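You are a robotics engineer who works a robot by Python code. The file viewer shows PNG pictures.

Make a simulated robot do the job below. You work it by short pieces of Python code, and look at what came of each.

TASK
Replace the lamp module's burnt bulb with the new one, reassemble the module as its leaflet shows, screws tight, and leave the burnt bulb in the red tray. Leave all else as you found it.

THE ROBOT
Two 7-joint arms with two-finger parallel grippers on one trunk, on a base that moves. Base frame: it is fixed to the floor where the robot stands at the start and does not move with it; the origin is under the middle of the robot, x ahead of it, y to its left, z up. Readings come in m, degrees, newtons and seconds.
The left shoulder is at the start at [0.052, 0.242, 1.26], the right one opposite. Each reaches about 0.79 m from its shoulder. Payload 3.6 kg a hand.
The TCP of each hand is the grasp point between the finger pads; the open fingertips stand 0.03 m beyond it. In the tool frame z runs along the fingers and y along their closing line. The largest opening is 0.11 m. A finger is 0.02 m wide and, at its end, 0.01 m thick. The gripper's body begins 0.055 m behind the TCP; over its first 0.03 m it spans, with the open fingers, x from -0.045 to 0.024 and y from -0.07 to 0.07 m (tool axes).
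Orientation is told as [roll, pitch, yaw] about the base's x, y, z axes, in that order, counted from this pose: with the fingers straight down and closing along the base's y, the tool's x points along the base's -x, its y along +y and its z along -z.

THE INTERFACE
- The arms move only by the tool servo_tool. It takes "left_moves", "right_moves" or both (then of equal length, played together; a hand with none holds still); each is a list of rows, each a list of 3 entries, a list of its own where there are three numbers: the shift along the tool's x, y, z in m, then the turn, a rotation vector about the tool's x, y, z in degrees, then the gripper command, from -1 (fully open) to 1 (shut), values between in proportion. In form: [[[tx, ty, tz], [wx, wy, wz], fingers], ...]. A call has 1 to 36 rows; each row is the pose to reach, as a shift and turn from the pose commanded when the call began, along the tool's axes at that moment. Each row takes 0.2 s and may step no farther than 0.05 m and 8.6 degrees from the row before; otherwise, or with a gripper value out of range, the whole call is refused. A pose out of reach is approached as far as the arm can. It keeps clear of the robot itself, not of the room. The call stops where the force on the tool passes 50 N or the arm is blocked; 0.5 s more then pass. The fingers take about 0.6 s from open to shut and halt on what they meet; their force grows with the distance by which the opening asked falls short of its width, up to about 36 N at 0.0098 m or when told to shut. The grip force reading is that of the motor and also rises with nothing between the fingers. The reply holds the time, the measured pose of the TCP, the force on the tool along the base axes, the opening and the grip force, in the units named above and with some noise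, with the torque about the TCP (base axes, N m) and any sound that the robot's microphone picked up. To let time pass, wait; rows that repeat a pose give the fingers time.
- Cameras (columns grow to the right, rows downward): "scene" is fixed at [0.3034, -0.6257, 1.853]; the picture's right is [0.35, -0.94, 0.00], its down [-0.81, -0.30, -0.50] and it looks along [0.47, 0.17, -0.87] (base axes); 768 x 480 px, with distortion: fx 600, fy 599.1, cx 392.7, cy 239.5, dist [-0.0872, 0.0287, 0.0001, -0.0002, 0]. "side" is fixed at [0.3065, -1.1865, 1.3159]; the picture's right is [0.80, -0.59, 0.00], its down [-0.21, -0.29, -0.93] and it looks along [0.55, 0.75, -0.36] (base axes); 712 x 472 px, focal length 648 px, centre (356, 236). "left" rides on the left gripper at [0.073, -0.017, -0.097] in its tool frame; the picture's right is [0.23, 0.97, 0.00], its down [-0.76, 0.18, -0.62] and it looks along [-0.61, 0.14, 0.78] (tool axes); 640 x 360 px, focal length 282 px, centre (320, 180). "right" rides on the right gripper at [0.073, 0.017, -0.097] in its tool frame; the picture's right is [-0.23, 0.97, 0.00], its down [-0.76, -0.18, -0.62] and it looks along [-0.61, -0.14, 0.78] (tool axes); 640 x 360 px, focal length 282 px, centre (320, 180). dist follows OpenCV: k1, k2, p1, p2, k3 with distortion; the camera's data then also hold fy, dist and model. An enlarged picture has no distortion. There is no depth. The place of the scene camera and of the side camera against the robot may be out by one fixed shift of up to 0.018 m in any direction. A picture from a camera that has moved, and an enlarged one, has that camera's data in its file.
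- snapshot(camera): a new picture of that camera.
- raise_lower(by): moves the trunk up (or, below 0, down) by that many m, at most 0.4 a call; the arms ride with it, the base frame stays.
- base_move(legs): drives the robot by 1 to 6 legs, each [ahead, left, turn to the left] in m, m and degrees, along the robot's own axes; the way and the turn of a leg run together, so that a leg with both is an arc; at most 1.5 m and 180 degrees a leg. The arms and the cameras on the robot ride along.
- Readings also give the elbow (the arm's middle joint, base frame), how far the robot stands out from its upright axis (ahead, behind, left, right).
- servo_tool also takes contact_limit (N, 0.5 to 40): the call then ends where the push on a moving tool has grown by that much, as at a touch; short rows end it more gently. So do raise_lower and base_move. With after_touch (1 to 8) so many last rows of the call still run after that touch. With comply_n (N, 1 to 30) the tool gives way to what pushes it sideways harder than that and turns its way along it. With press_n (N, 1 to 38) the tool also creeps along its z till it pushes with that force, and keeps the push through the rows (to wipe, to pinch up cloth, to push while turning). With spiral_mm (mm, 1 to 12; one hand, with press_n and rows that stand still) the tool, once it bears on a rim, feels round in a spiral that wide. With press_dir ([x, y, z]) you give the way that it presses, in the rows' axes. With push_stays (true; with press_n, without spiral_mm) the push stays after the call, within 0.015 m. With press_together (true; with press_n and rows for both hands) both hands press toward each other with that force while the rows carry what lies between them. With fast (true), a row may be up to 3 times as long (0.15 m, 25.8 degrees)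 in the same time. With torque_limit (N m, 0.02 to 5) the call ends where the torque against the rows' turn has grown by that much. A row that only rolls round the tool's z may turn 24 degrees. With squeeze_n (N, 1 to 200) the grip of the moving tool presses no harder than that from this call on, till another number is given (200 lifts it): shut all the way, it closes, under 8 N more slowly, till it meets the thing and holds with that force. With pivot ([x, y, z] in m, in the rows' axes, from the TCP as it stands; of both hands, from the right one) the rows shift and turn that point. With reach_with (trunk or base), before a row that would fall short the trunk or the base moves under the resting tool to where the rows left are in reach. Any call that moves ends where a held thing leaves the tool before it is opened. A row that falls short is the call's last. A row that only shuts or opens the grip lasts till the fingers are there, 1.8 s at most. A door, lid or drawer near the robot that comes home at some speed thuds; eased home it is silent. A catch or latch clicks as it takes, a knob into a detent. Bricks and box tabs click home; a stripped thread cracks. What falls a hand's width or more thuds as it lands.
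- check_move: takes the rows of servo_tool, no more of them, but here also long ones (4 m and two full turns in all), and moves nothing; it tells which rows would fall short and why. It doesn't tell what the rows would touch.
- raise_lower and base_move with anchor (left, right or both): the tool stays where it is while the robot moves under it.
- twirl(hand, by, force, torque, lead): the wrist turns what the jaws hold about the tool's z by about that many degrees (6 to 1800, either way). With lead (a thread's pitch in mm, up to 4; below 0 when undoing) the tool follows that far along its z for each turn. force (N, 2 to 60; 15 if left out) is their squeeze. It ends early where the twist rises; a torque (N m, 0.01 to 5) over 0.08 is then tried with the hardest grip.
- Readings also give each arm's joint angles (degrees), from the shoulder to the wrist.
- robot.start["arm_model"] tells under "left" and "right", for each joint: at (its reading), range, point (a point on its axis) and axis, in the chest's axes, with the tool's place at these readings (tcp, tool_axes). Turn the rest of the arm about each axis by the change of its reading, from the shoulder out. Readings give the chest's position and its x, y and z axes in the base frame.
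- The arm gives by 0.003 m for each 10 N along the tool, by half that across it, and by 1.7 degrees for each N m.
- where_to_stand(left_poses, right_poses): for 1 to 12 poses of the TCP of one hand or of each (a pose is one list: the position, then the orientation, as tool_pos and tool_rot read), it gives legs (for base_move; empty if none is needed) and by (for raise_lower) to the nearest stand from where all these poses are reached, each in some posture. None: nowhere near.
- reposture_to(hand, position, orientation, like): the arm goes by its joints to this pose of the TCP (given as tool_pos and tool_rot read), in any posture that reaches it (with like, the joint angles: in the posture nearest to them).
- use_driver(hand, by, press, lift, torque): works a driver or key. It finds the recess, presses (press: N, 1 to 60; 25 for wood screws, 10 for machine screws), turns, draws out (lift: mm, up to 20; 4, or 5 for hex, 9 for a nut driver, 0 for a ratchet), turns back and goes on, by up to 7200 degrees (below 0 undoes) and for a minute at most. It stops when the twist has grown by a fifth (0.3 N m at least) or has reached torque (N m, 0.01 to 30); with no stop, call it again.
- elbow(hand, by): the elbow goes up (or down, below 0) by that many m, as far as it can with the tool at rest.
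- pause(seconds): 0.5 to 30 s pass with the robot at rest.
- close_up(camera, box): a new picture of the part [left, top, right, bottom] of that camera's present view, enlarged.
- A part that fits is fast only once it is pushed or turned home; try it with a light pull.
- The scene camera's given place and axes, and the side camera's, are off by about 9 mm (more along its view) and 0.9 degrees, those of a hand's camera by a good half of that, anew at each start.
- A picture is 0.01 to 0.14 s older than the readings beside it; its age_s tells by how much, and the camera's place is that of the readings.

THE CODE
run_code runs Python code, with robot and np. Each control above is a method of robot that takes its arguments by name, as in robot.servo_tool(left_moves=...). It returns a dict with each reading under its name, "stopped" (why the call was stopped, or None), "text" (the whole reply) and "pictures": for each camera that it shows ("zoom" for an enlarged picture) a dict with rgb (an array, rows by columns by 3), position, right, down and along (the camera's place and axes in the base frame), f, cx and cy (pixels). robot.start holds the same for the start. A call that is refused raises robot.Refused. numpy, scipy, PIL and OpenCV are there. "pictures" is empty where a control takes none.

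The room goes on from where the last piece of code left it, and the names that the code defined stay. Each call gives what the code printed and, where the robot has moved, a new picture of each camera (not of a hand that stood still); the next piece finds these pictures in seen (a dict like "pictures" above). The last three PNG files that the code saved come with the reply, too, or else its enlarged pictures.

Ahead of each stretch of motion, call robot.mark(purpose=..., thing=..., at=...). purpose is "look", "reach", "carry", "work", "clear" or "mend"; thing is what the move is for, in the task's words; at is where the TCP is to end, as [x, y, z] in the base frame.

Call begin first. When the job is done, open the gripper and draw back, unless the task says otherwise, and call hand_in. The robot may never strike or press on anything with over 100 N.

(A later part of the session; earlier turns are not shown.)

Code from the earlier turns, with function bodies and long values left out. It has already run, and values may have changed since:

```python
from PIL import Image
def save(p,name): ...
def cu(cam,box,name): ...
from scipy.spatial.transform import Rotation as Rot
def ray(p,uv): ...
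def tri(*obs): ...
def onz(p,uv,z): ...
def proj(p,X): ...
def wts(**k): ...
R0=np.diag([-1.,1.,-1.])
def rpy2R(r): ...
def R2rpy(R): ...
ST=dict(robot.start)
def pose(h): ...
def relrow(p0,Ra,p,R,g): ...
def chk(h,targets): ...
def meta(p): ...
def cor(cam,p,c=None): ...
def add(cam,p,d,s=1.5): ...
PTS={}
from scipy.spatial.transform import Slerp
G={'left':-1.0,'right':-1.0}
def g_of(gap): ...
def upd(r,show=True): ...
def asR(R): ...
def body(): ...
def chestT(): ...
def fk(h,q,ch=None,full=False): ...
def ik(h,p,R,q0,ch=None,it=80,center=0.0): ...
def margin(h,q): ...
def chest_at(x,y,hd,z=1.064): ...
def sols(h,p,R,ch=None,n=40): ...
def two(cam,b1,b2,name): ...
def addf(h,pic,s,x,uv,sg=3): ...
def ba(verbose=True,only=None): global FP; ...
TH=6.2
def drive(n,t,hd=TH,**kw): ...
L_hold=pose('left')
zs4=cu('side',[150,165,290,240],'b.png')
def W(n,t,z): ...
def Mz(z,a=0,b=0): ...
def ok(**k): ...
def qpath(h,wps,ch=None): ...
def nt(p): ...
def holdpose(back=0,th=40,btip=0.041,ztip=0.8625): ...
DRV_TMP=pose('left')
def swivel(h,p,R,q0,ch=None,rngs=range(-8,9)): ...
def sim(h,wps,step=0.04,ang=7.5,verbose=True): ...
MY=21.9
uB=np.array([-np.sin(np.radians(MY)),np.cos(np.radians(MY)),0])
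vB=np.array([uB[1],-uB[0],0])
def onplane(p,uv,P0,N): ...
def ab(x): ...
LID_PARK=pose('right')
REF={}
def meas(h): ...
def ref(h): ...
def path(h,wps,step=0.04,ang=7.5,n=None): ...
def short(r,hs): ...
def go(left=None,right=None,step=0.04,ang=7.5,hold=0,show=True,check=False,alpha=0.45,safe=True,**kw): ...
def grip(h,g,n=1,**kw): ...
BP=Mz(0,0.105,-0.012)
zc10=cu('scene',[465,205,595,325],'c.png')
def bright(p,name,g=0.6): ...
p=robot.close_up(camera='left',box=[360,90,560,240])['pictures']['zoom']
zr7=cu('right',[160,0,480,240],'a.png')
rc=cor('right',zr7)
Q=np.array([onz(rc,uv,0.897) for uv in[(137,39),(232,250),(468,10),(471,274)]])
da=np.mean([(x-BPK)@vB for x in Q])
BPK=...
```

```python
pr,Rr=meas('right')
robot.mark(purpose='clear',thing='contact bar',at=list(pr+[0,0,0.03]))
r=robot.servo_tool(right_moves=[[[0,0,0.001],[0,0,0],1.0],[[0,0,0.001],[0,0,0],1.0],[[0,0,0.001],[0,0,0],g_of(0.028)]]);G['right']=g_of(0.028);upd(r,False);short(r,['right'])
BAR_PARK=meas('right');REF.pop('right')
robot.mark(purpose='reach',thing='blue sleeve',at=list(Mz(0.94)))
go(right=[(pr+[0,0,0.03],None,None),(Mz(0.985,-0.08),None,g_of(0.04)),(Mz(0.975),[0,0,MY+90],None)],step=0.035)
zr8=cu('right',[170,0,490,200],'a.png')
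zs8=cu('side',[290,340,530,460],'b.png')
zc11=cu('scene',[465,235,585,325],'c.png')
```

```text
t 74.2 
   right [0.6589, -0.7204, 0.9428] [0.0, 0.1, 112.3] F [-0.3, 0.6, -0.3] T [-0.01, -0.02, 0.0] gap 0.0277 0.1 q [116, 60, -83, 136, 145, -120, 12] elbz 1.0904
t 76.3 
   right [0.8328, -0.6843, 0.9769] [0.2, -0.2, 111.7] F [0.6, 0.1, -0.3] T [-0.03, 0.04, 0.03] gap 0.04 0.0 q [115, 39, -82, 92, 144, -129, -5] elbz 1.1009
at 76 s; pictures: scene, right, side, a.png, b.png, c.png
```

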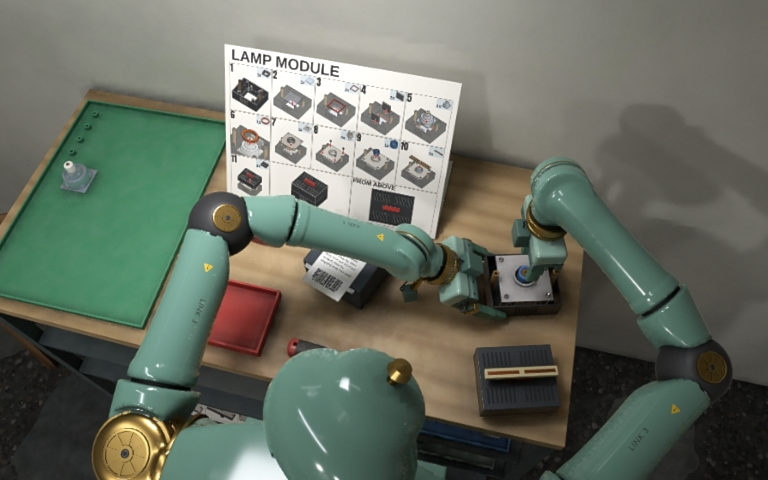

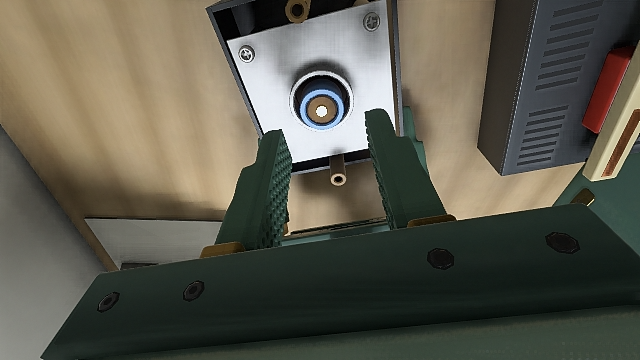

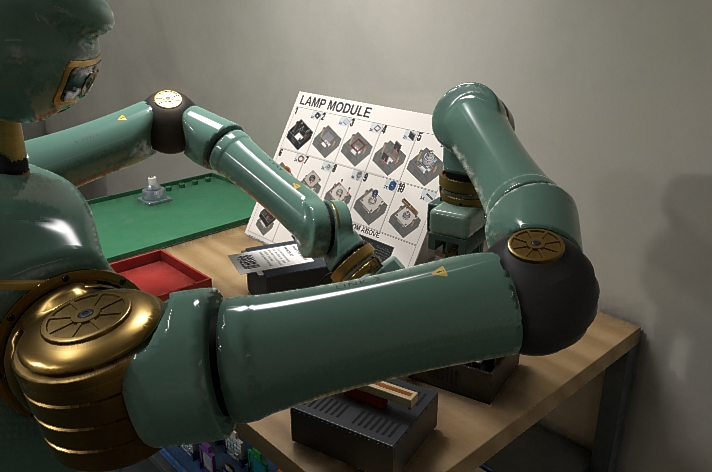

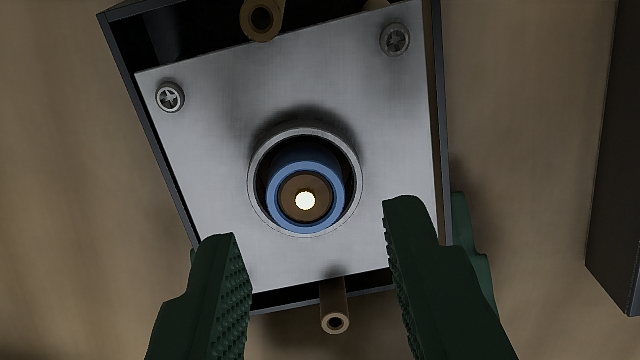

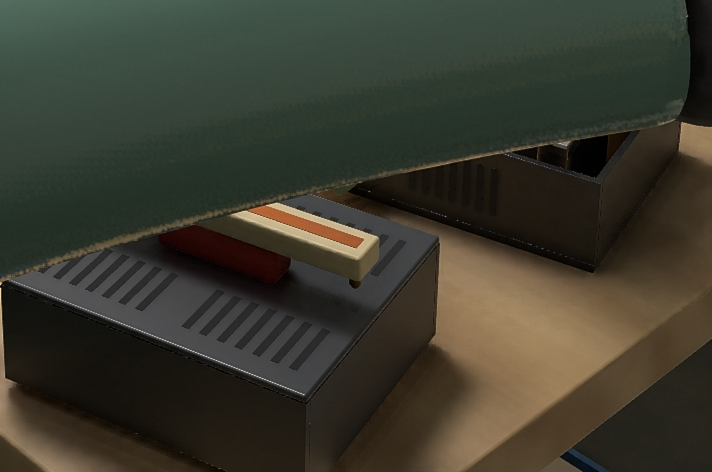

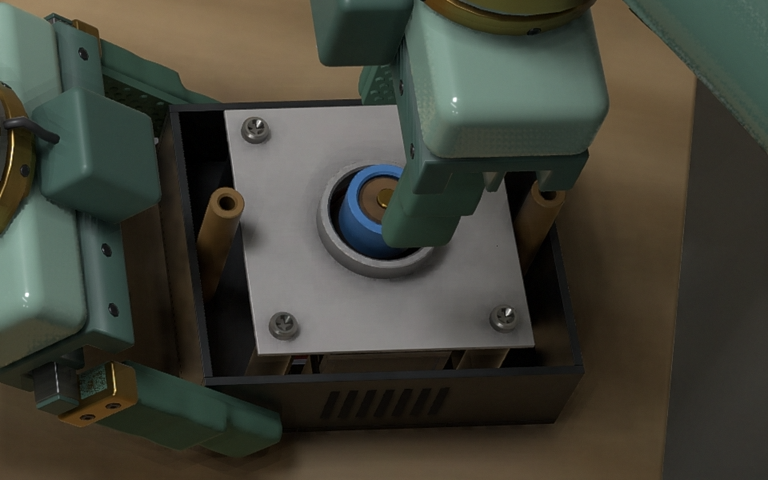

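```python
add('right',zr8,{'oSlv':(305,197),'oCon':(305,200),'oPoR':(261,19),'oPoL':(335,323),'oSBR':(169,96),'oSFR':(395,39),'oPBR':(135,73),'oHBR':(96,14),'oCol':(305,182)},1.5)
add('scene',zc10,{'oSlv':(366,267),'oCon':(367,268),'oCol':(362,281)},2)
add('scene',zc11,{'oPoL':(228,203),'oPoR':(548,194)},2)
ba(only='zz')
for n in sorted(PTS):
    if n[0]=='o' and n[1] in 'SCP': print(n,ab(PTS[n]))
rc=cor('right',zr8);print('sleeve dia',np.linalg.norm(onz(rc,(266,197),PTS['oSlv'][2])-onz(rc,(344,197),PTS['oSlv'][2])),'inner',np.linalg.norm(onz(rc,(276,197),PTS['oSlv'][2])-onz(rc,(334,197),PTS['oSlv'][2])),'collar',np.linalg.norm(onz(rc,(247,182),PTS['oCol'][2])-onz(rc,(364,182),PTS['oCol'][2])),'head',np.linalg.norm(onz(rc,(155,96),0.902)-onz(rc,(185,96),0.902)))
```

```text
scene [ 1.1 -3.5 18.1] [0.18 0.55 0.69] sd [3.7 4.5 2. ]
side [-3.4 -0.   1.9] [-0.47 -0.1   0.39] sd [2.2 3.4 2.4]
left [0.8 0.7 6.7] [ 0.25 -0.38 -0.49] sd [0.4 0.7 1.2]
right [-2.6  1.2  2.7] [ 0.04  0.04 -0.09] sd [0.5 0.7 0.9]
FP [0.0097 0.0009 0.0296] [-0.2 -0.2  0.1  0.2  0.2  0.1  0.1  0.1  1.  -1.   0.2 -0.1  0.1  0.6]
oCol [-0.0002 -0.001   0.9059]
oCon [-0.0001 -0.0005  0.9189]
oPBR [ 0.044  -0.0455  0.9004]
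oPFL [-0.0452  0.0452  0.8993]
oPoL [-0.      0.0521  0.919 ]
oPoR [-0.0003 -0.0528  0.9183]
oSBL [0.036  0.0357 0.9018]
oSBR [ 0.036  -0.0369  0.901 ]
oSFL [-0.0361  0.0357  0.9031]
oSFR [-0.036  -0.0365  0.9021]
oSlv [ 0.0001 -0.0008  0.9177]
sleeve dia 0.025474966794546524 inner 0.018942923358266323 collar 0.04030679143915119 head 0.009508023310311059
at 76 s; pictures: none, as the robot has not moved
```

```python
M0=np.array([PTS[k] for k in('oSFL','oSFR','oSBR','oSBL')]).mean(0)[:2];MY=21.8;print(M0)
uB=np.array([-np.sin(np.radians(MY)),np.cos(np.radians(MY)),0]);vB=np.array([uB[1],-uB[0],0])
go(right=[(Mz(0.9392),[0,0,MY+90],g_of(0.036))],step=0.012)
grip('right',1.0);SLV0=meas('right');print(ab(SLV0[0]))
robot.mark(purpose='work',thing='blue sleeve (pull it off)',at=list(SLV0[0]+[0,0,0.025]))
go(right=[(Mz(0.9392+0.024),None,None)],step=0.004,hold=0,show='both')
cu('scene',[465,235,585,325],'c.png');
```

```text
[ 0.8344 -0.6844]
t 77.8 
   right [0.8353, -0.6854, 0.9399] [0.0, -0.1, 111.8] F [-0.2, -0.2, -0.4] T [0.0, 0.03, 0.01] gap 0.036 0.1 q [109, 40, -81, 94, 137, -125, -7] elbz 1.0728
t 78.4 
   right [0.8348, -0.6849, 0.94] [-0.5, 0.0, 111.8] F [0.6, -0.1, 0.7] T [0.01, 0.0, 0.03] gap 0.0249 36.1 q [109, 41, -81, 94, 136, -124, -7] elbz 1.0722
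[ 0.0002 -0.0006  0.94  ]
t 80.1 
   left [0.8115, -0.6252, 0.8803] [0.1, -49.5, -68.1] F [-0.5, 0.3, 0.6] T [-0.09, 0.0, 0.07] gap 0.1039 36.0 q [121, 4, -118, 89, 99, -16, 17] elbz 1.125
   right [0.8328, -0.6844, 0.9638] [-0.5, -0.1, 111.8] F [0.2, -0.2, -1.0] T [-0.02, -0.01, -0.01] gap 0.0249 36.3 q [113, 40, -82, 93, 141, -127, -6] elbz 1.0902
at 80 s; pictures: scene, right, side, c.png
```

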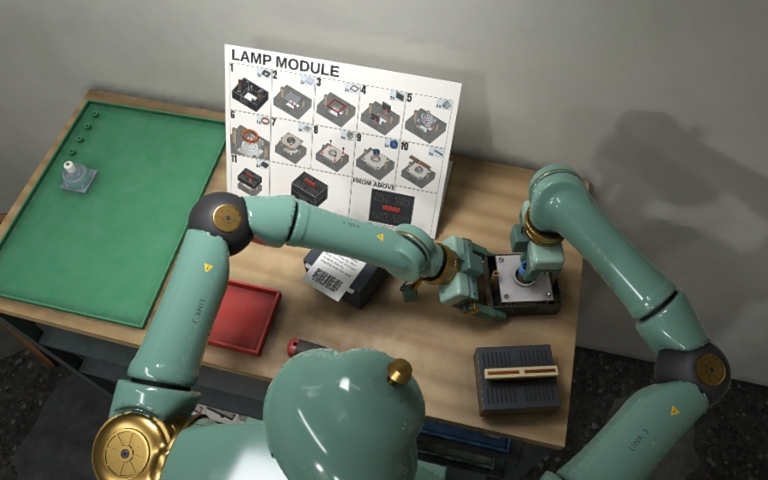

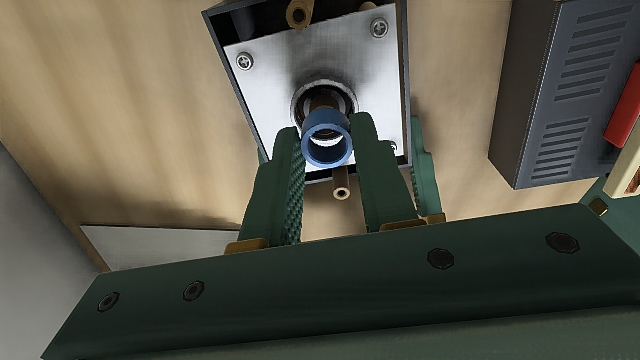

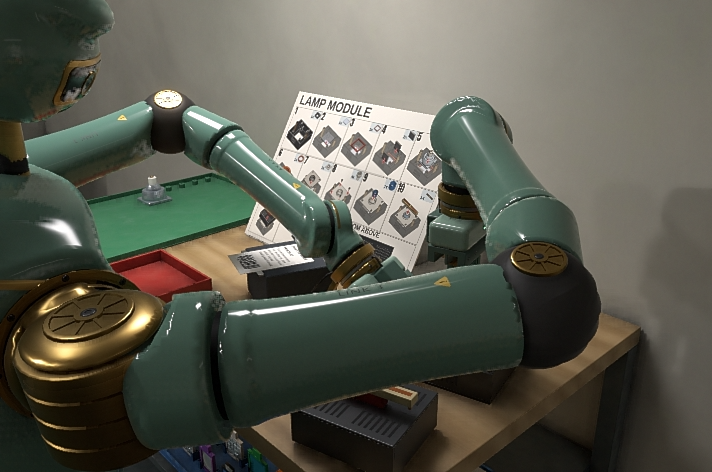

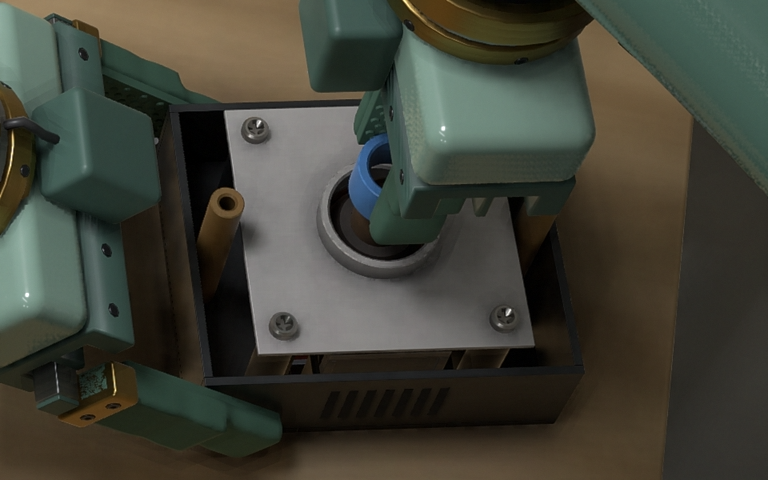

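```python
SP=Mz(0,0.10,-0.02)
robot.mark(purpose='carry',thing='blue sleeve',at=list(SP+[0,0,0.888]))
go(right=[(Mz(0.972,0.02,-0.003),None,None),(SP+[0,0,0.96],[0,0,MY+90],None),(SP+[0,0,0.897],None,None)],step=0.03)
go(right=[(SP+[0,0,0.881],None,None)],step=0.003,contact_limit=2.5)
zr9=cu('right',[200,60,440,200],'a.png')
```

```text
t 82.0 
   right [0.9325, -0.6662, 0.8973] [-0.1, 0.3, 111.8] F [-0.2, 0.1, -0.4] T [-0.02, -0.02, -0.01] gap 0.0249 35.8 q [103, 24, -77, 61, 124, -122, -27] elbz 1.0472
t 83.7 STOP: stopped in row 6 (right hand): the force on the tool changed by as much as was asked; the commanded pose now l
   right [0.9358, -0.6647, 0.8875] [-0.1, 0.2, 111.8] F [0.1, 0.2, 0.1] T [0.0, -0.01, 0.03] gap 0.0249 36.3 q [102, 24, -76, 60, 122, -121, -28] elbz 1.0379
at 84 s; pictures: scene, right, side, a.png
```

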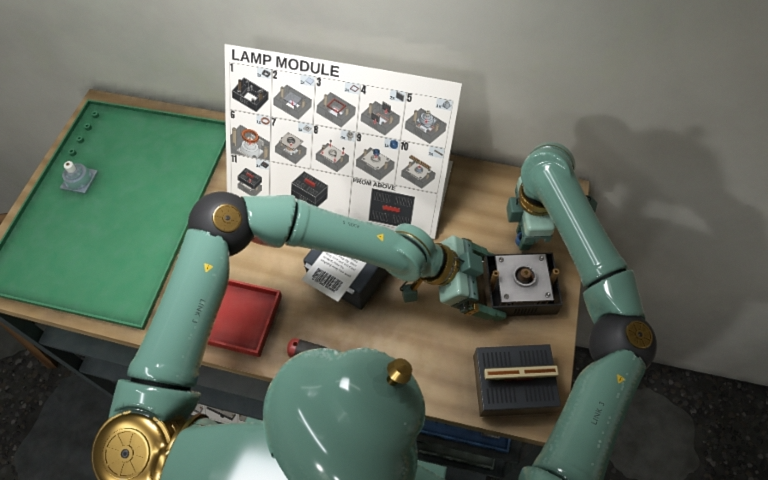

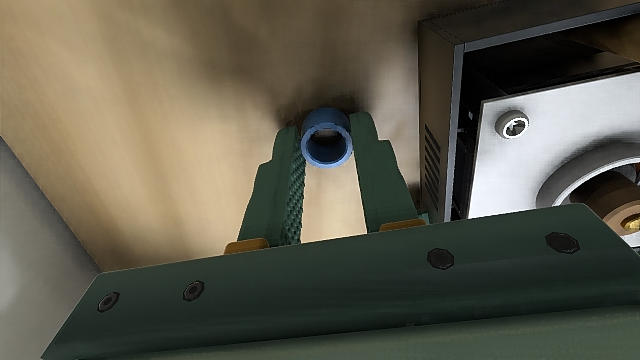

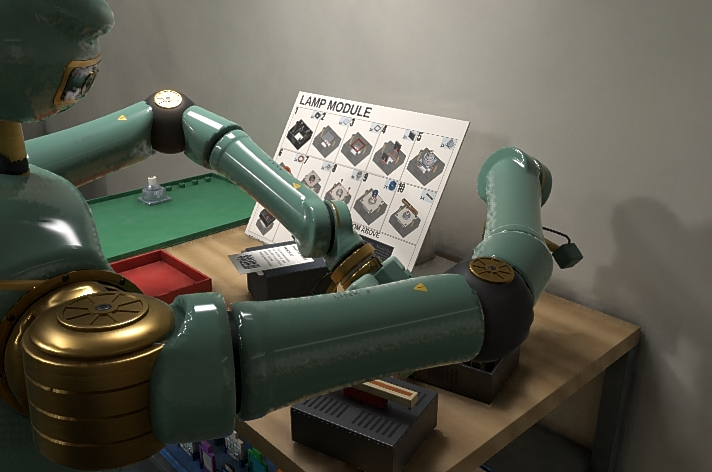

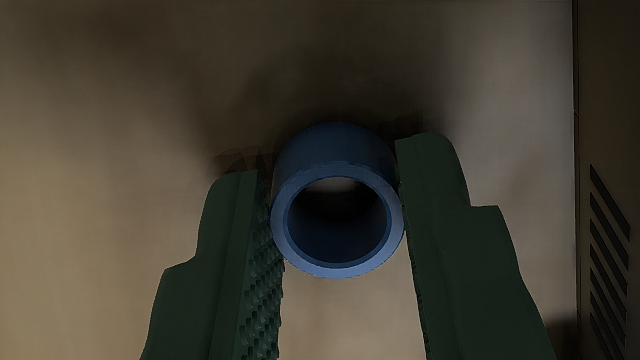

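```python
def Rz(a): return Rot.from_euler('z',a,degrees=True).as_matrix()
def Rx(a): return Rot.from_euler('x',a,degrees=True).as_matrix()
def Ry(a): return Rot.from_euler('y',a,degrees=True).as_matrix()
def simq(h,q,p0,Ra,wps,ch=None,verbose=True):
    q=np.array(q,float);zs=[];ms=[];es=[]
    for p,R in wps:
        R=asR(R);N=int(max(np.linalg.norm(p-p0)/0.03,np.degrees(Rot.from_matrix(Ra.T@R).magnitude())/7))+1
        sl=Slerp([0,1],Rot.from_matrix([Ra,R]))
        for s in np.arange(1,N+1)/N:
            q,e=ik(h,p0+(p-p0)*s,sl(s).as_matrix(),q,ch);zs.append(fk(h,q,ch,True)[2][3]);ms.append(margin(h,q));es.append(e)
        p0,Ra=p,R
        if verbose: print('  ',h,nt(p).round(3),'q',q.round(0),'elb',nt(zs[-1]).round(2),'minz %.2f m %.0f e %.3f'%(min(z[2] for z in zs),min(ms),max(es)))
    return q
H=W(0.63,-0.55,1.06)
for gam in(45,35):
    print('gamma',gam)
    Rr=Rz(TH)@Rx(gam)@R0;d=Rr[:,2]
    simq('right',ST['right_joint angles'],*meas('right'),[(SP+[0,0,1.0],[0,0,111]),(H-d*0.13,Rr),(H-d*0.047,Rr),(H-d*0.047+[0,0,0.03],Rr),(Mz(1.10),[0,0,22]),(Mz(1.07,0.036,0.036),[0,0,22])])
    for s in(90,-90):
        Rl=Rz(TH)@Rx(gam-90)@Rz(s)@R0
        y0=-84.4 if s==90 else -264.4
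        pd=DRV_TMP[0]
        w=[(holdpose()[0]+[0,0,0.12],holdpose()[1]),(pd+[0,0,0.12],[0,0,-84.4])]
        if s==90: w+=[(pd,[0,0,-84.4]),(pd+[0.02,0,0.12],[0,0,-84.4]),(H,[0,0,-174]),(H-Rl[:,2]*0.016,Rl)]
        else: w+=[(pd+[0,0,0.12],[0,0,-174]),(pd+[0,0,0.1],[0,0,-264.4]),(pd,[0,0,-264.4]),(pd+[0.02,0,0.12],[0,0,-264.4]),(H,[0,0,-174]),(H-Rl[:,2]*0.016,Rl)]
        simq('left',ST['left_joint angles'],*meas('left'),w)
```

```text
gamma 45
   right [ 0.857 -0.763  1.   ] q [ 115.   21.  -79.   53.  139. -135.  -22.] elb [ 0.61 -0.89  1.11] minz 1.06 m 25 e 0.000
   right [ 0.63  -0.642  1.152] q [116.  43. -56. 110. 153. -96. 108.] elb [ 0.55 -0.99  1.11] minz 1.06 m 0 e 0.015
   right [ 0.63  -0.583  1.093] q [109.  36. -59. 115. 137. -87. 110.] elb [ 0.58 -0.96  1.09] minz 1.06 m 0 e 0.015
   right [ 0.63  -0.583  1.123] q [114.  35. -59. 112. 141. -89. 111.] elb [ 0.58 -0.96  1.11] minz 1.06 m 0 e 0.015
   right [ 0.756 -0.771  1.1  ] q [ 140.   34. -100.   78.  164. -132.   78.] elb [ 0.54 -0.95  1.21] minz 1.06 m 0 e 0.015
   right [ 0.781 -0.726  1.07 ] q [ 134.   26.  -98.   73.  158. -127.   77.] elb [ 0.57 -0.91  1.19] minz 1.06 m 0 e 0.015
   left [ 0.738 -0.709  1.002] q [ 129.    8. -106.   89.  119.  -33.   11.] elb [ 0.6  -0.3   1.17] minz 1.13 m 28 e 0.000
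   left [ 0.546 -0.481  1.   ] q [ 158.   25. -111.  128.  154.  -81.   18.] elb [ 0.5  -0.21  1.28] minz 1.13 m 10 e 0.000
   left [ 0.546 -0.481  0.88 ] q [ 144.   19. -122.  134.  125.  -64.   27.] elb [ 0.56 -0.24  1.23] minz 1.13 m 10 e 0.000
   left [ 0.566 -0.483  1.   ] q [ 157.   24. -113.  124.  154.  -81.   15.] elb [ 0.51 -0.21  1.28] minz 1.13 m 10 e 0.000
   left [ 0.63 -0.55  1.06] q [ 137.   14.  -89.   97.  159. -116.  -57.] elb [ 0.58 -0.27  1.21] minz 1.13 m 5 e 0.000
   left [ 0.63  -0.539  1.071] q [  91.   25.  -40.  117.  133. -109. -146.] elb [ 0.6 -0.2  1. ] minz 1.00 m 5 e 0.000
   left [ 0.738 -0.709  1.002] q [ 129.    8. -106.   89.  119.  -33.   11.] elb [ 0.6  -0.3   1.17] minz 1.13 m 28 e 0.000
   left [ 0.546 -0.481  1.   ] q [ 158.   25. -111.  128.  154.  -81.   18.] elb [ 0.5  -0.21  1.28] minz 1.13 m 10 e 0.000
   left [ 0.546 -0.481  1.   ] q [ 136.   29.  -90.  128.  152. -103.  -50.] elb [ 0.56 -0.19  1.2 ] minz 1.13 m 10 e 0.000
   left [ 0.546 -0.481  0.98 ] q [ 113.   26.  -72.  130.  154. -128. -118.] elb [ 0.6  -0.21  1.1 ] minz 1.10 m 10 e 0.000
   left [ 0.546 -0.481  0.88 ] q [  96.   27.  -77.  134.  135. -128. -118.] elb [ 0.6  -0.2   1.01] minz 1.01 m 10 e 0.000
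   left [ 0.566 -0.483  1.   ] q [ 116.   26.  -71.  124.  157. -130. -121.] elb [ 0.6  -0.21  1.11] minz 1.01 m 7 e 0.000
   left [ 0.63 -0.55  1.06] q [ 141.   14.  -93.   97.  160. -111.  -62.] elb [ 0.57 -0.27  1.23] minz 1.01 m 4 e 0.000
   left [ 0.63  -0.539  1.071] q [ 143.   40. -104.  117.  151.  -53.  -11.] elb [ 0.52 -0.14  1.2 ] minz 1.01 m 1 e 0.000
gamma 35
   right [ 0.857 -0.763  1.   ] q [ 115.   21.  -79.   53.  139. -135.  -22.] elb [ 0.61 -0.89  1.11] minz 1.06 m 25 e 0.000
   right [ 0.63  -0.625  1.166] q [ 126.   36.  -64.  103.  158. -105.  114.] elb [ 0.56 -0.96  1.16] minz 1.06 m 0 e 0.011
   right [ 0.63  -0.577  1.099] q [118.  32. -66. 110. 143. -95. 115.] elb [ 0.58 -0.94  1.13] minz 1.06 m 0 e 0.011
   right [ 0.63  -0.577  1.129] q [122.  30. -65. 106. 148. -98. 115.] elb [ 0.58 -0.93  1.15] minz 1.06 m 0 e 0.011
   right [ 0.756 -0.771  1.1  ] q [ 140.   34. -100.   78.  164. -132.   78.] elb [ 0.54 -0.95  1.21] minz 1.06 m 0 e 0.011
   right [ 0.781 -0.726  1.07 ] q [ 134.   26.  -98.   73.  158. -127.   77.] elb [ 0.57 -0.91  1.19] minz 1.06 m 0 e 0.011
   left [ 0.738 -0.709  1.002] q [ 129.    8. -106.   89.  119.  -33.   11.] elb [ 0.6  -0.3   1.17] minz 1.13 m 28 e 0.000
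   left [ 0.546 -0.481  1.   ] q [ 158.   25. -111.  128.  154.  -81.   18.] elb [ 0.5  -0.21  1.28] minz 1.13 m 10 e 0.000
   left [ 0.546 -0.481  0.88 ] q [ 144.   19. -122.  134.  125.  -64.   27.] elb [ 0.56 -0.24  1.23] minz 1.13 m 10 e 0.000
   left [ 0.566 -0.483  1.   ] q [ 157.   24. -113.  124.  154.  -81.   15.] elb [ 0.51 -0.21  1.28] minz 1.13 m 10 e 0.000
   left [ 0.63 -0.55  1.06] q [ 137.   14.  -89.   97.  159. -116.  -57.] elb [ 0.58 -0.27  1.21] minz 1.13 m 5 e 0.000
   left [ 0.63  -0.537  1.069] q [  83.   27.  -36.  121.  127.  -99. -154.] elb [ 0.58 -0.19  0.97] minz 0.97 m 5 e 0.000
   left [ 0.738 -0.709  1.002] q [ 129.    8. -106.   89.  119.  -33.   11.] elb [ 0.6  -0.3   1.17] minz 1.13 m 28 e 0.000
   left [ 0.546 -0.481  1.   ] q [ 158.   25. -111.  128.  154.  -81.   18.] elb [ 0.5  -0.21  1.28] minz 1.13 m 10 e 0.000
   left [ 0.546 -0.481  1.   ] q [ 136.   29.  -90.  128.  152. -103.  -50.] elb [ 0.56 -0.19  1.2 ] minz 1.13 m 10 e 0.000
   left [ 0.546 -0.481  0.98 ] q [ 113.   26.  -72.  130.  154. -128. -118.] elb [ 0.6  -0.21  1.1 ] minz 1.10 m 10 e 0.000
   left [ 0.546 -0.481  0.88 ] q [  96.   27.  -77.  134.  135. -128. -118.] elb [ 0.6  -0.2   1.01] minz 1.01 m 10 e 0.000
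   left [ 0.566 -0.483  1.   ] q [ 116.   26.  -71.  124.  157. -130. -121.] elb [ 0.6  -0.21  1.11] minz 1.01 m 7 e 0.000
   left [ 0.63 -0.55  1.06] q [ 141.   14.  -93.   97.  160. -111.  -62.] elb [ 0.57 -0.27  1.23] minz 1.01 m 4 e 0.000
   left [ 0.63  -0.537  1.069] q [ 137.   46. -101.  121.  148.  -44.  -17.] elb [ 0.52 -0.11  1.17] minz 1.01 m 1 e 0.000
at 84 s; pictures: none, as the robot has not moved
```

```python
SLV_PARK=meas('right')
robot.mark(purpose='clear',thing='blue sleeve and lamp module base',at=list(SP+[0,0,0.97]))
r=robot.servo_tool(left_moves=[[[0,0,0],[0,0,0],-1.0]],right_moves=[[[0,0,0],[0,0,0],g_of(0.04)]]);G['left']=-1.0;G['right']=g_of(0.04);upd(r,False);short(r,['left','right'])
HOLD1=meas('left');pl,Rl=HOLD1
go(left=[(pl+[0,0,0.05]+0.005*uB,None,None),(pl+[0,0,0.115]+0.02*uB,None,None)],right=[(SP+[0,0,0.95],None,None),(W(0.82,-0.80,1.0),[0,0,100],None)],step=0.025)
pd=DRV_TMP[0]
robot.mark(purpose='reach',thing='screwdriver',at=list(pd))
gam=45;H=W(0.64,-0.55,1.06);RrH=Rz(TH)@Rx(gam)@R0;dH=RrH[:,2];RlH=Rz(TH)@Rx(gam-90)@Rz(90)@R0
wl=[(W(0.60,-0.54,1.0),[0,-15,-80],g_of(0.07)),(pd+[0,0,0.09],[0,0,-84.4],g_of(0.05)),(pd+[0,0,0.05],None,None)]
wr=[(W(0.74,-0.80,1.06),Rz(TH)@Rx(30)@Rz(45)@R0,g_of(0.055)),(W(0.66,-0.76,1.13),RrH,g_of(0.055))]
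sim('left',wl);sim('right',wr)
go(left=wl,right=wr)
zl11=cu('left',[160,0,480,240],'a.png')
```

```text
t 84.3 
   left [0.8113, -0.6256, 0.8807] [0.1, -49.5, -68.1] F [0.6, 0.4, -0.6] T [0.01, 0.01, 0.01] gap 0.1098 0.1 q [121, 3, -118, 89, 99, -16, 17] elbz 1.125
   right [0.9358, -0.6665, 0.8873] [-0.1, 0.2, 111.8] F [-0.4, -0.1, 0.4] T [0.0, 0.01, -0.02] gap 0.0397 0.1 q [102, 24, -76, 60, 122, -121, -28] elbz 1.0411
t 86.2 
   left [0.8029, -0.6056, 0.9947] [0.1, -49.5, -68.1] F [0.3, 0.9, 0.3] T [0.0, -0.01, 0.01] gap 0.1098 0.1 q [127, 11, -106, 93, 115, -32, 12] elbz 1.1738
   right [0.9009, -0.708, 0.9993] [0.0, -0.1, 99.5] F [0.4, -0.5, 0.4] T [0.01, -0.03, 0.03] gap 0.0397 0.0 q [115, 33, -82, 69, 142, -132, -7] elbz 1.1116
sim left min elbow [ 0.595 -0.272  1.181] end elbow [ 0.537 -0.226  1.257] margin 11 err 0.0000 q [ 149.   21. -117.  133.  136.  -69.   23.]
sim right min elbow [ 0.488 -1.055  1.099] end elbow [ 0.485 -1.057  1.099] margin 0 err 0.0000 q [ 113.   60.  -60.  104.  164. -104.   90.]
t 89.8 
   left [0.5958, -0.4192, 0.9292] [-0.2, 0.0, -84.4] F [0.7, -0.2, -0.5] T [0.0, 0.0, 0.0] gap 0.0498 0.1 q [145, 22, -115, 132, 135, -72, 24] elbz 1.2462
   right [0.7378, -0.6838, 1.1314] [45.1, -0.2, 6.4] F [0.2, 0.1, 0.0] T [0.02, 0.0, 0.01] gap 0.0548 0.0 q [108, 58, -54, 103, 163, -107, 93] elbz 1.0902
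at 90 s; pictures: scene, right, left, side, a.png
```

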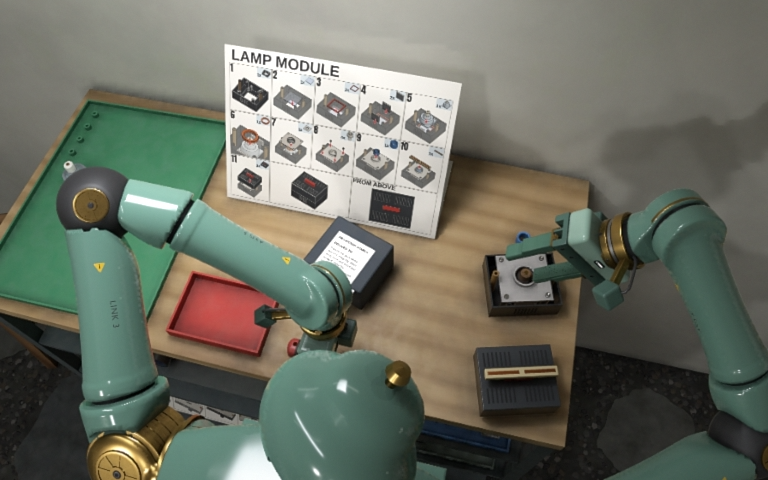

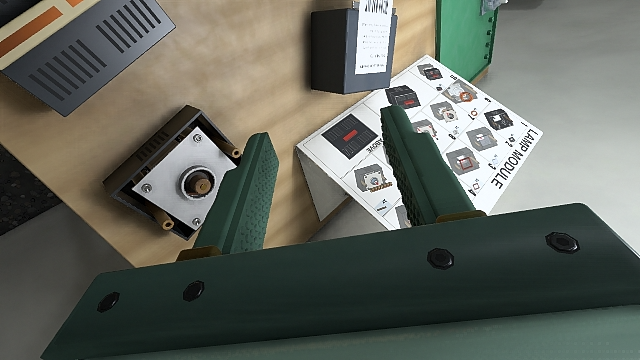

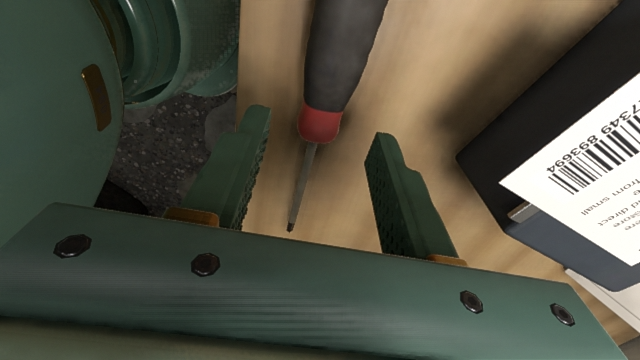

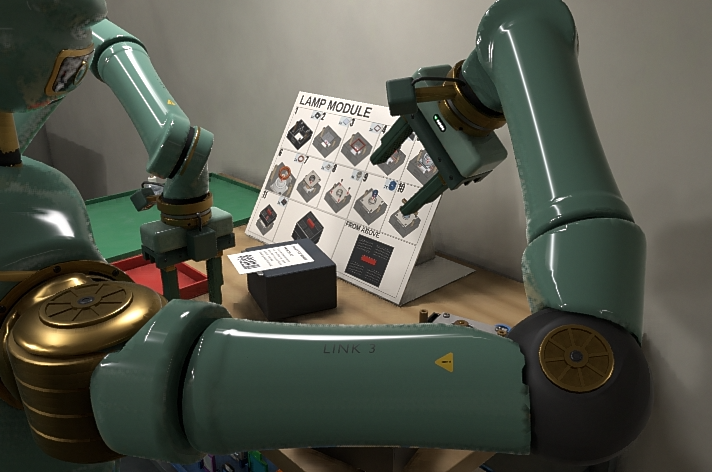

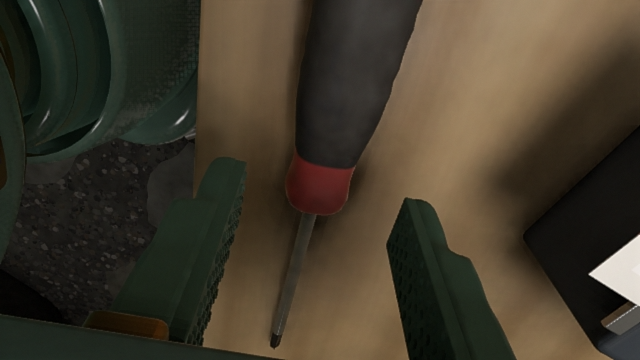

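```python
pl,Rl=L_hold;s4=cor('side',zs4)
for n,uv in[('tip',(592,158)),('shaft',(560,168)),('shaft0',(380,210)),('h1',(225,253)),('h0',(150,272)),('hole',(98,222))]: print(n,Rl.T@(onplane(s4,uv,pl,Rl[:,1])-pl))
lc=cor('left',zl11)
A=np.array([nt(onz(lc,uv,z)) for uv,z in[((367,0),0.8655),((341,100),0.8645),((326,155),0.8635),((317,190),0.863),((308,218),0.862),((292,280),0.860),((274,346),0.857)]]);print(A)
k,b=np.polyfit(A[:,1],A[:,0],1);yawD=TH-90-np.degrees(np.arctan(k));tD=nt(DRV_TMP[0])[1];gD=W(k*tD+b,tD,0.882);print(yawD,gD,DRV_TMP[0])
```

```text
tip [-0.1235  0.      0.0264]
shaft [-0.1089 -0.      0.0259]
shaft0 [-0.033   0.      0.0191]
h1 [0.0258 0.     0.0157]
h0 [ 0.0522 -0.      0.0137]
hole [ 0.0673 -0.     -0.0045]
[[ 0.5485 -0.425   0.8655]
 [ 0.5482 -0.4564  0.8645]
 [ 0.5478 -0.4783  0.8635]
 [ 0.5477 -0.4942  0.863 ]
 [ 0.5469 -0.5089  0.862 ]
 [ 0.5466 -0.5471  0.86  ]
 [ 0.5456 -0.601   0.857 ]]
-84.75974866250931 [ 0.5964 -0.4193  0.882 ] [ 0.5945 -0.4195  0.8802]
at 90 s; pictures: none, as the robot has not moved
```

```python
go(left=[(gD+[0,0,0.02],[0,0,yawD],None),(gD,None,None)],step=0.015)
grip('left',1.0);DRV_PICK2=meas('left')
RlH2=RlH@Ry(-4.1);cL=np.array([0,0,0.016]);pLH=H-RlH2@cL
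robot.mark(purpose='carry',thing='screwdriver (to the right hand)',at=list(pLH))
wl=[(gD+[0.005,0,0.09],None,None),(W(0.62,-0.47,1.02),[0,0,-125],None),(W(0.66,-0.48,1.04),[0,0,-175],None),(W(0.65,-0.50,1.06),Rz(TH)@Rx(-22)@Rz(125)@R0,None),(pLH,RlH2,None)]
sim('left',wl)
if ok(left=wl): go(left=wl)
```

```text
t 91.2 
   left [0.5963, -0.4208, 0.8816] [0.2, 0.2, -84.7] F [-0.3, -0.9, 0.5] T [0.01, -0.03, 0.01] gap 0.0498 0.0 q [139, 19, -119, 133, 122, -67, 28] elbz 1.2202
t 92.9 
   left [0.5947, -0.4207, 0.8816] [0.1, 0.0, -84.8] F [-1.5, -1.0, 2.0] T [0.05, 0.03, 0.0] gap 0.0267 35.9 q [139, 19, -119, 133, 123, -67, 28] elbz 1.2221
sim left min elbow [ 0.596 -0.203  1.023] end elbow [ 0.596 -0.203  1.023] margin 10 err 0.0000 q [  93.   25.  -44.  114.  134. -110. -147.]
t 99.1 
   left [0.694, -0.4665, 1.0722] [0.1, 41.2, 96.4] F [1.1, -0.8, -0.6] T [-0.03, 0.02, 0.0] gap 0.0266 36.2 q [93, 24, -42, 113, 134, -111, -145] elbz 1.0194
at 99 s; pictures: scene, left, side
```

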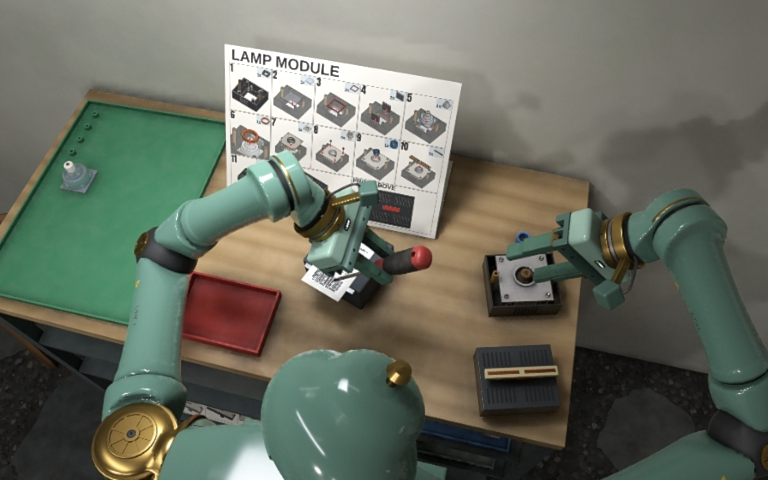

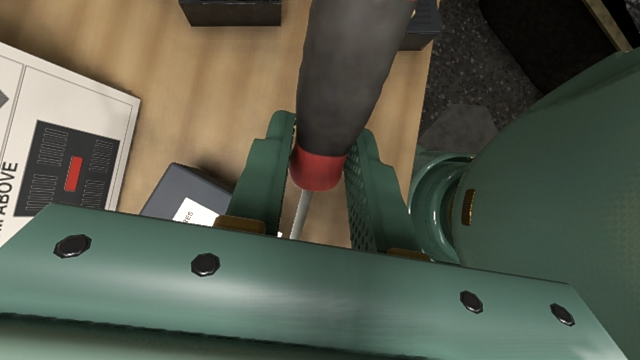

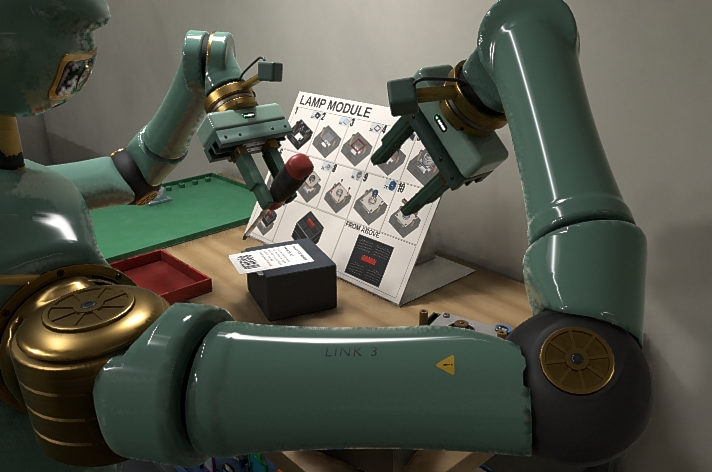

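```python
zc12=cu('scene',[320,225,445,303],'a.png')
zs12=cu('side',[215,140,350,250],'b.png')
pl,Rl=meas('left');dl=np.array([-np.cos(np.radians(4.1)),0,np.sin(np.radians(4.1))])
for pic,cam in((zc12,'scene'),(zs12,'side')):
    print(cam,[proj(cor(cam,pic),pl+Rl@(cL+dl*s)).round(0) for s in(-0.083,-0.06,0.03,0.08,0.1238)])
```

```text
scene [array([652., 182.]), array([579., 202.]), array([317., 274.]), array([187., 310.]), array([ 80., 339.])]
side [array([439.,  77.]), array([406., 122.]), array([288., 283.]), array([231., 363.]), array([184., 427.])]
at 99 s; pictures: a.png, b.png
```

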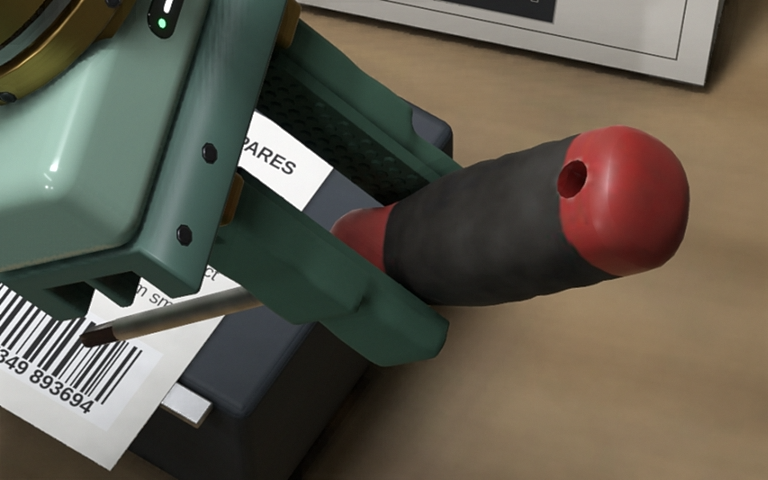

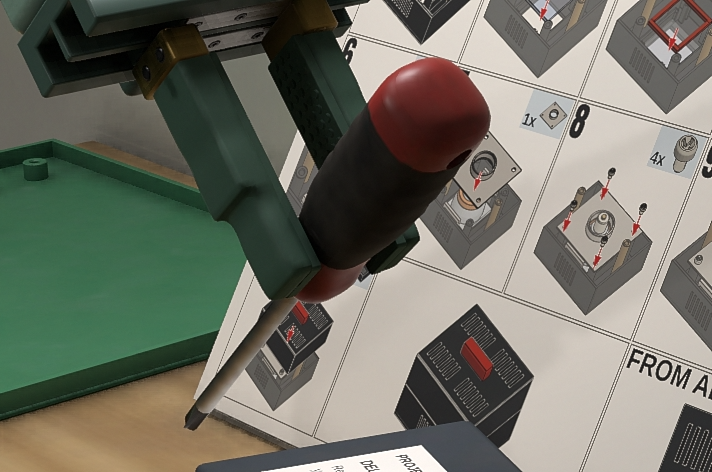

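```python
def plane(pic,uvs):
    rs=[ray(pic,uv) for uv in uvs];D=np.array([d for o,d in rs]);N=np.linalg.svd(D)[2][-1];return rs[0][0],N
def line2(pa,pb):
    d=np.cross(pa[1],pb[1]);d/=np.linalg.norm(d)
    X=np.linalg.solve(np.array([pa[1],pb[1],d]),[pa[1]@pa[0],pb[1]@pb[0],d@H]);return X,d
pa=plane(cor('scene',zc12),[(81,342),(115,332),(245,298),(392,254),(495,231),(594,205)])
pb=plane(cor('side',zs12),[(188,429),(203,409),(282,308),(335,233),(385,175),(425,125)])
X,d=line2(pa,pb);d=d*np.sign(d@dH)
print('in left tool',Rl.T@(X-pl),Rl.T@d,'in right H frame',RrH.T@(X-H),np.degrees((RrH.T@d)[:2]))
lc=cor('left',seen['left'])
pc=plane(lc,[(362,0),(337,90),(321,155),(306,195),(296,238)]);N=Rl.T@pc[1];o=Rl.T@(pc[0]-pl)
for x in(0.06,0,-0.06):
    z=0.016-0.072*x;print(x,'y',o[1]-(N[0]*(x-o[0])+N[2]*(z-o[2]))/N[1])
```

```text
in left tool [ 0.0006 -0.0012  0.0191] [-0.9984  0.008   0.0568] in right H frame [-0.0008 -0.0025  0.    ] [0.6084 0.5431]
0.06 y -0.0016238574760393098
0 y -0.0011570420422000426
-0.06 y -0.0006902266083607805
at 99 s; pictures: none, as the robot has not moved
```

```python
def frame(z,x):
    z=z/np.linalg.norm(z);x=x-z*(x@z);x/=np.linalg.norm(x);return np.stack([x,np.cross(z,x),z],1)
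pl,Rl=meas('left');cL=np.array([0,-0.0009,0.0185]);dl=np.array([-0.9984,0.007,0.060]);dl/=np.linalg.norm(dl)
dW=Rl@dl;XH=pl+Rl@cL;RrG=frame(dW,Rl[:,1]*np.sign(Rl[:,1]@RrH[:,0]))
print(R2rpy(RrG))
robot.mark(purpose='reach',thing='screwdriver (from behind)',at=list(XH-dW*0.046))
w=[(XH-dW*0.15,RrG,g_of(0.055)),(XH-dW*0.10,RrG,None)]
sim('right',w+[(XH-dW*0.046,RrG,None)])
if ok(right=w+[(XH-dW*0.046,RrG,None)]):
    go(right=w,step=0.03)
    print(RrG.T@(meas('right')[0]-XH))
    go(right=[(XH-dW*0.046,RrG,None)],step=0.012,show='both')
    print(RrG.T@(meas('right')[0]-XH),Rot.from_matrix(RrG.T@meas('right')[1]).as_rotvec(degrees=True))
    zc13=cu('scene',[320,205,465,303],'a.png')
```

```text
[45.3619  0.357   6.6195]
sim right min elbow [ 0.576 -0.964  1.084] end elbow [ 0.576 -0.964  1.084] margin 1 err 0.0000 q [108.  36. -60. 113. 137. -86. 107.]
t 101.0 
   right [0.7063, -0.5478, 1.127] [45.2, 0.6, 6.4] F [-0.7, 0.3, 0.3] T [0.0, 0.03, -0.05] gap 0.0548 0.1 q [112, 40, -58, 109, 147, -92, 105] elbz 1.1039
[-0.0016 -0.0003 -0.0981]
t 102.4 
   left [0.6942, -0.4662, 1.0723] [0.1, 41.2, 96.6] F [0.4, 0.6, 0.0] T [0.02, 0.0, 0.0] gap 0.0266 35.6 q [93, 24, -43, 113, 134, -111, -145] elbz 1.0186
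   right [0.6998, -0.5136, 1.0916] [45.2, 0.7, 6.5] F [0.3, 0.1, 0.3] T [-0.01, 0.03, 0.02] gap 0.0548 0.0 q [108, 36, -60, 112, 137, -86, 106] elbz 1.0877
[ 0.0007 -0.0011 -0.0485] [0.1608 0.1565 0.3278]
at 102 s; pictures: scene, right, side, a.png
```

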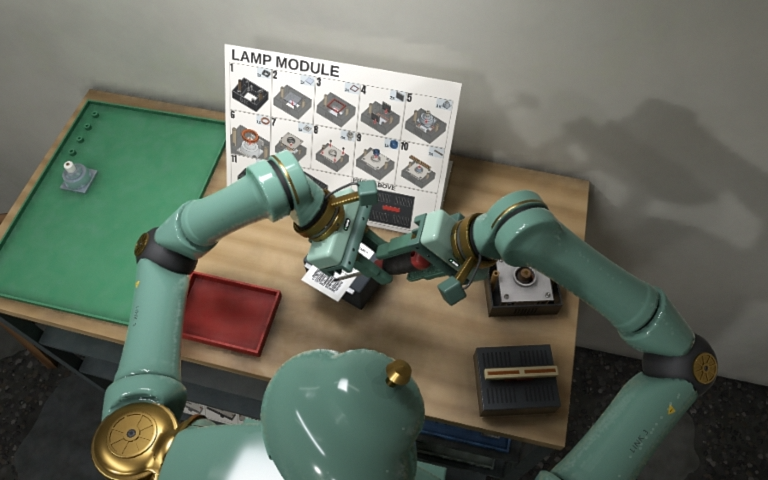

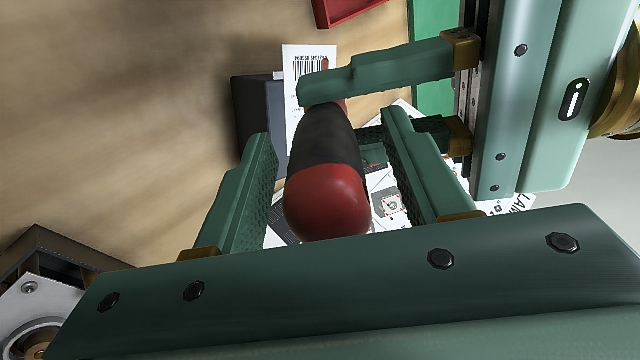

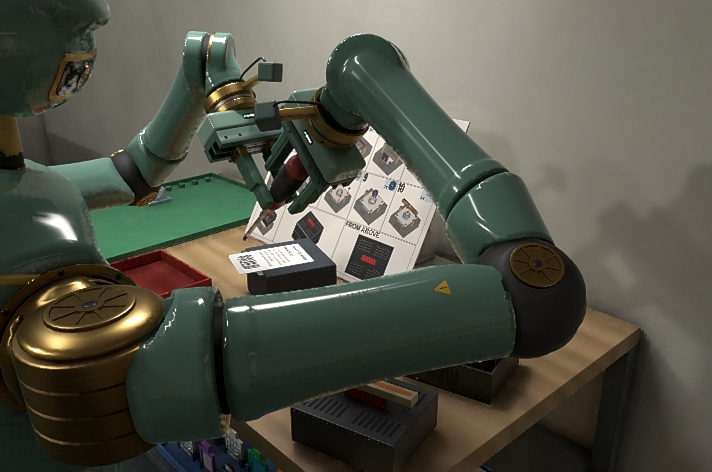

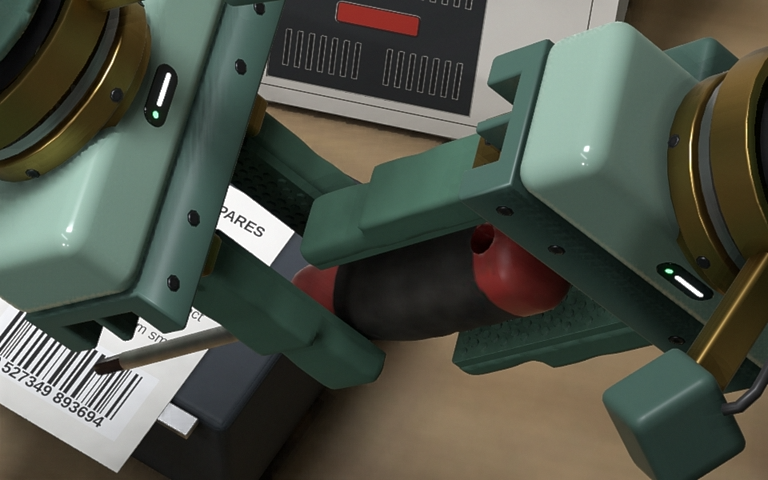

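```python
grip('right',1.0,n=2);HO_R=meas('right');HO_L=meas('left');print(ST['left_ft_force'],ST['left_torque'])
robot.mark(purpose='clear',thing='screwdriver (left hand lets go)',at=list(HO_L[0]-HO_L[1][:,2]*0.07))
grip('left',g_of(0.05))
pl,Rl=meas('left')
go(left=[(pl-Rl[:,2]*0.06+[0,0,0.0],None,None)],step=0.03,show='both')
HO_R2=meas('right')
zc14=cu('scene',[320,205,465,303],'a.png')
zs14=cu('side',[215,140,350,250],'b.png')
zr14=cu('right',[250,20,400,140],'c.png')
```

```text
t 103.4 
   right [0.7012, -0.5122, 1.0904] [45.3, 0.2, 6.5] F [1.0, 0.8, 0.4] T [-0.03, -0.03, 0.03] gap 0.0289 35.5 q [108, 36, -60, 113, 137, -86, 106] elbz 1.0894
[-0.4, -1.0, -0.3] [0.04, 0.01, -0.04]
t 104.0 
   left [0.694, -0.4667, 1.0725] [-0.1, 41.1, 96.3] F [-1.0, -0.6, 0.0] T [-0.04, -0.03, -0.02] gap 0.0497 0.0 q [93, 24, -43, 113, 134, -111, -145] elbz 1.0186
t 105.2 
   left [0.6881, -0.4265, 1.1185] [0.0, 41.3, 96.5] F [0.8, 0.6, 0.1] T [0.0, 0.0, -0.02] gap 0.0497 0.1 q [100, 29, -40, 110, 145, -114, -145] elbz 1.0528
   right [0.7011, -0.5123, 1.0902] [45.3, 0.3, 6.5] F [0.1, 0.4, -0.6] T [-0.03, 0.02, 0.01] gap 0.0289 36.3 q [108, 36, -60, 113, 137, -86, 106] elbz 1.0871
at 105 s; pictures: scene, right, left, side, a.png, b.png, c.png
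```

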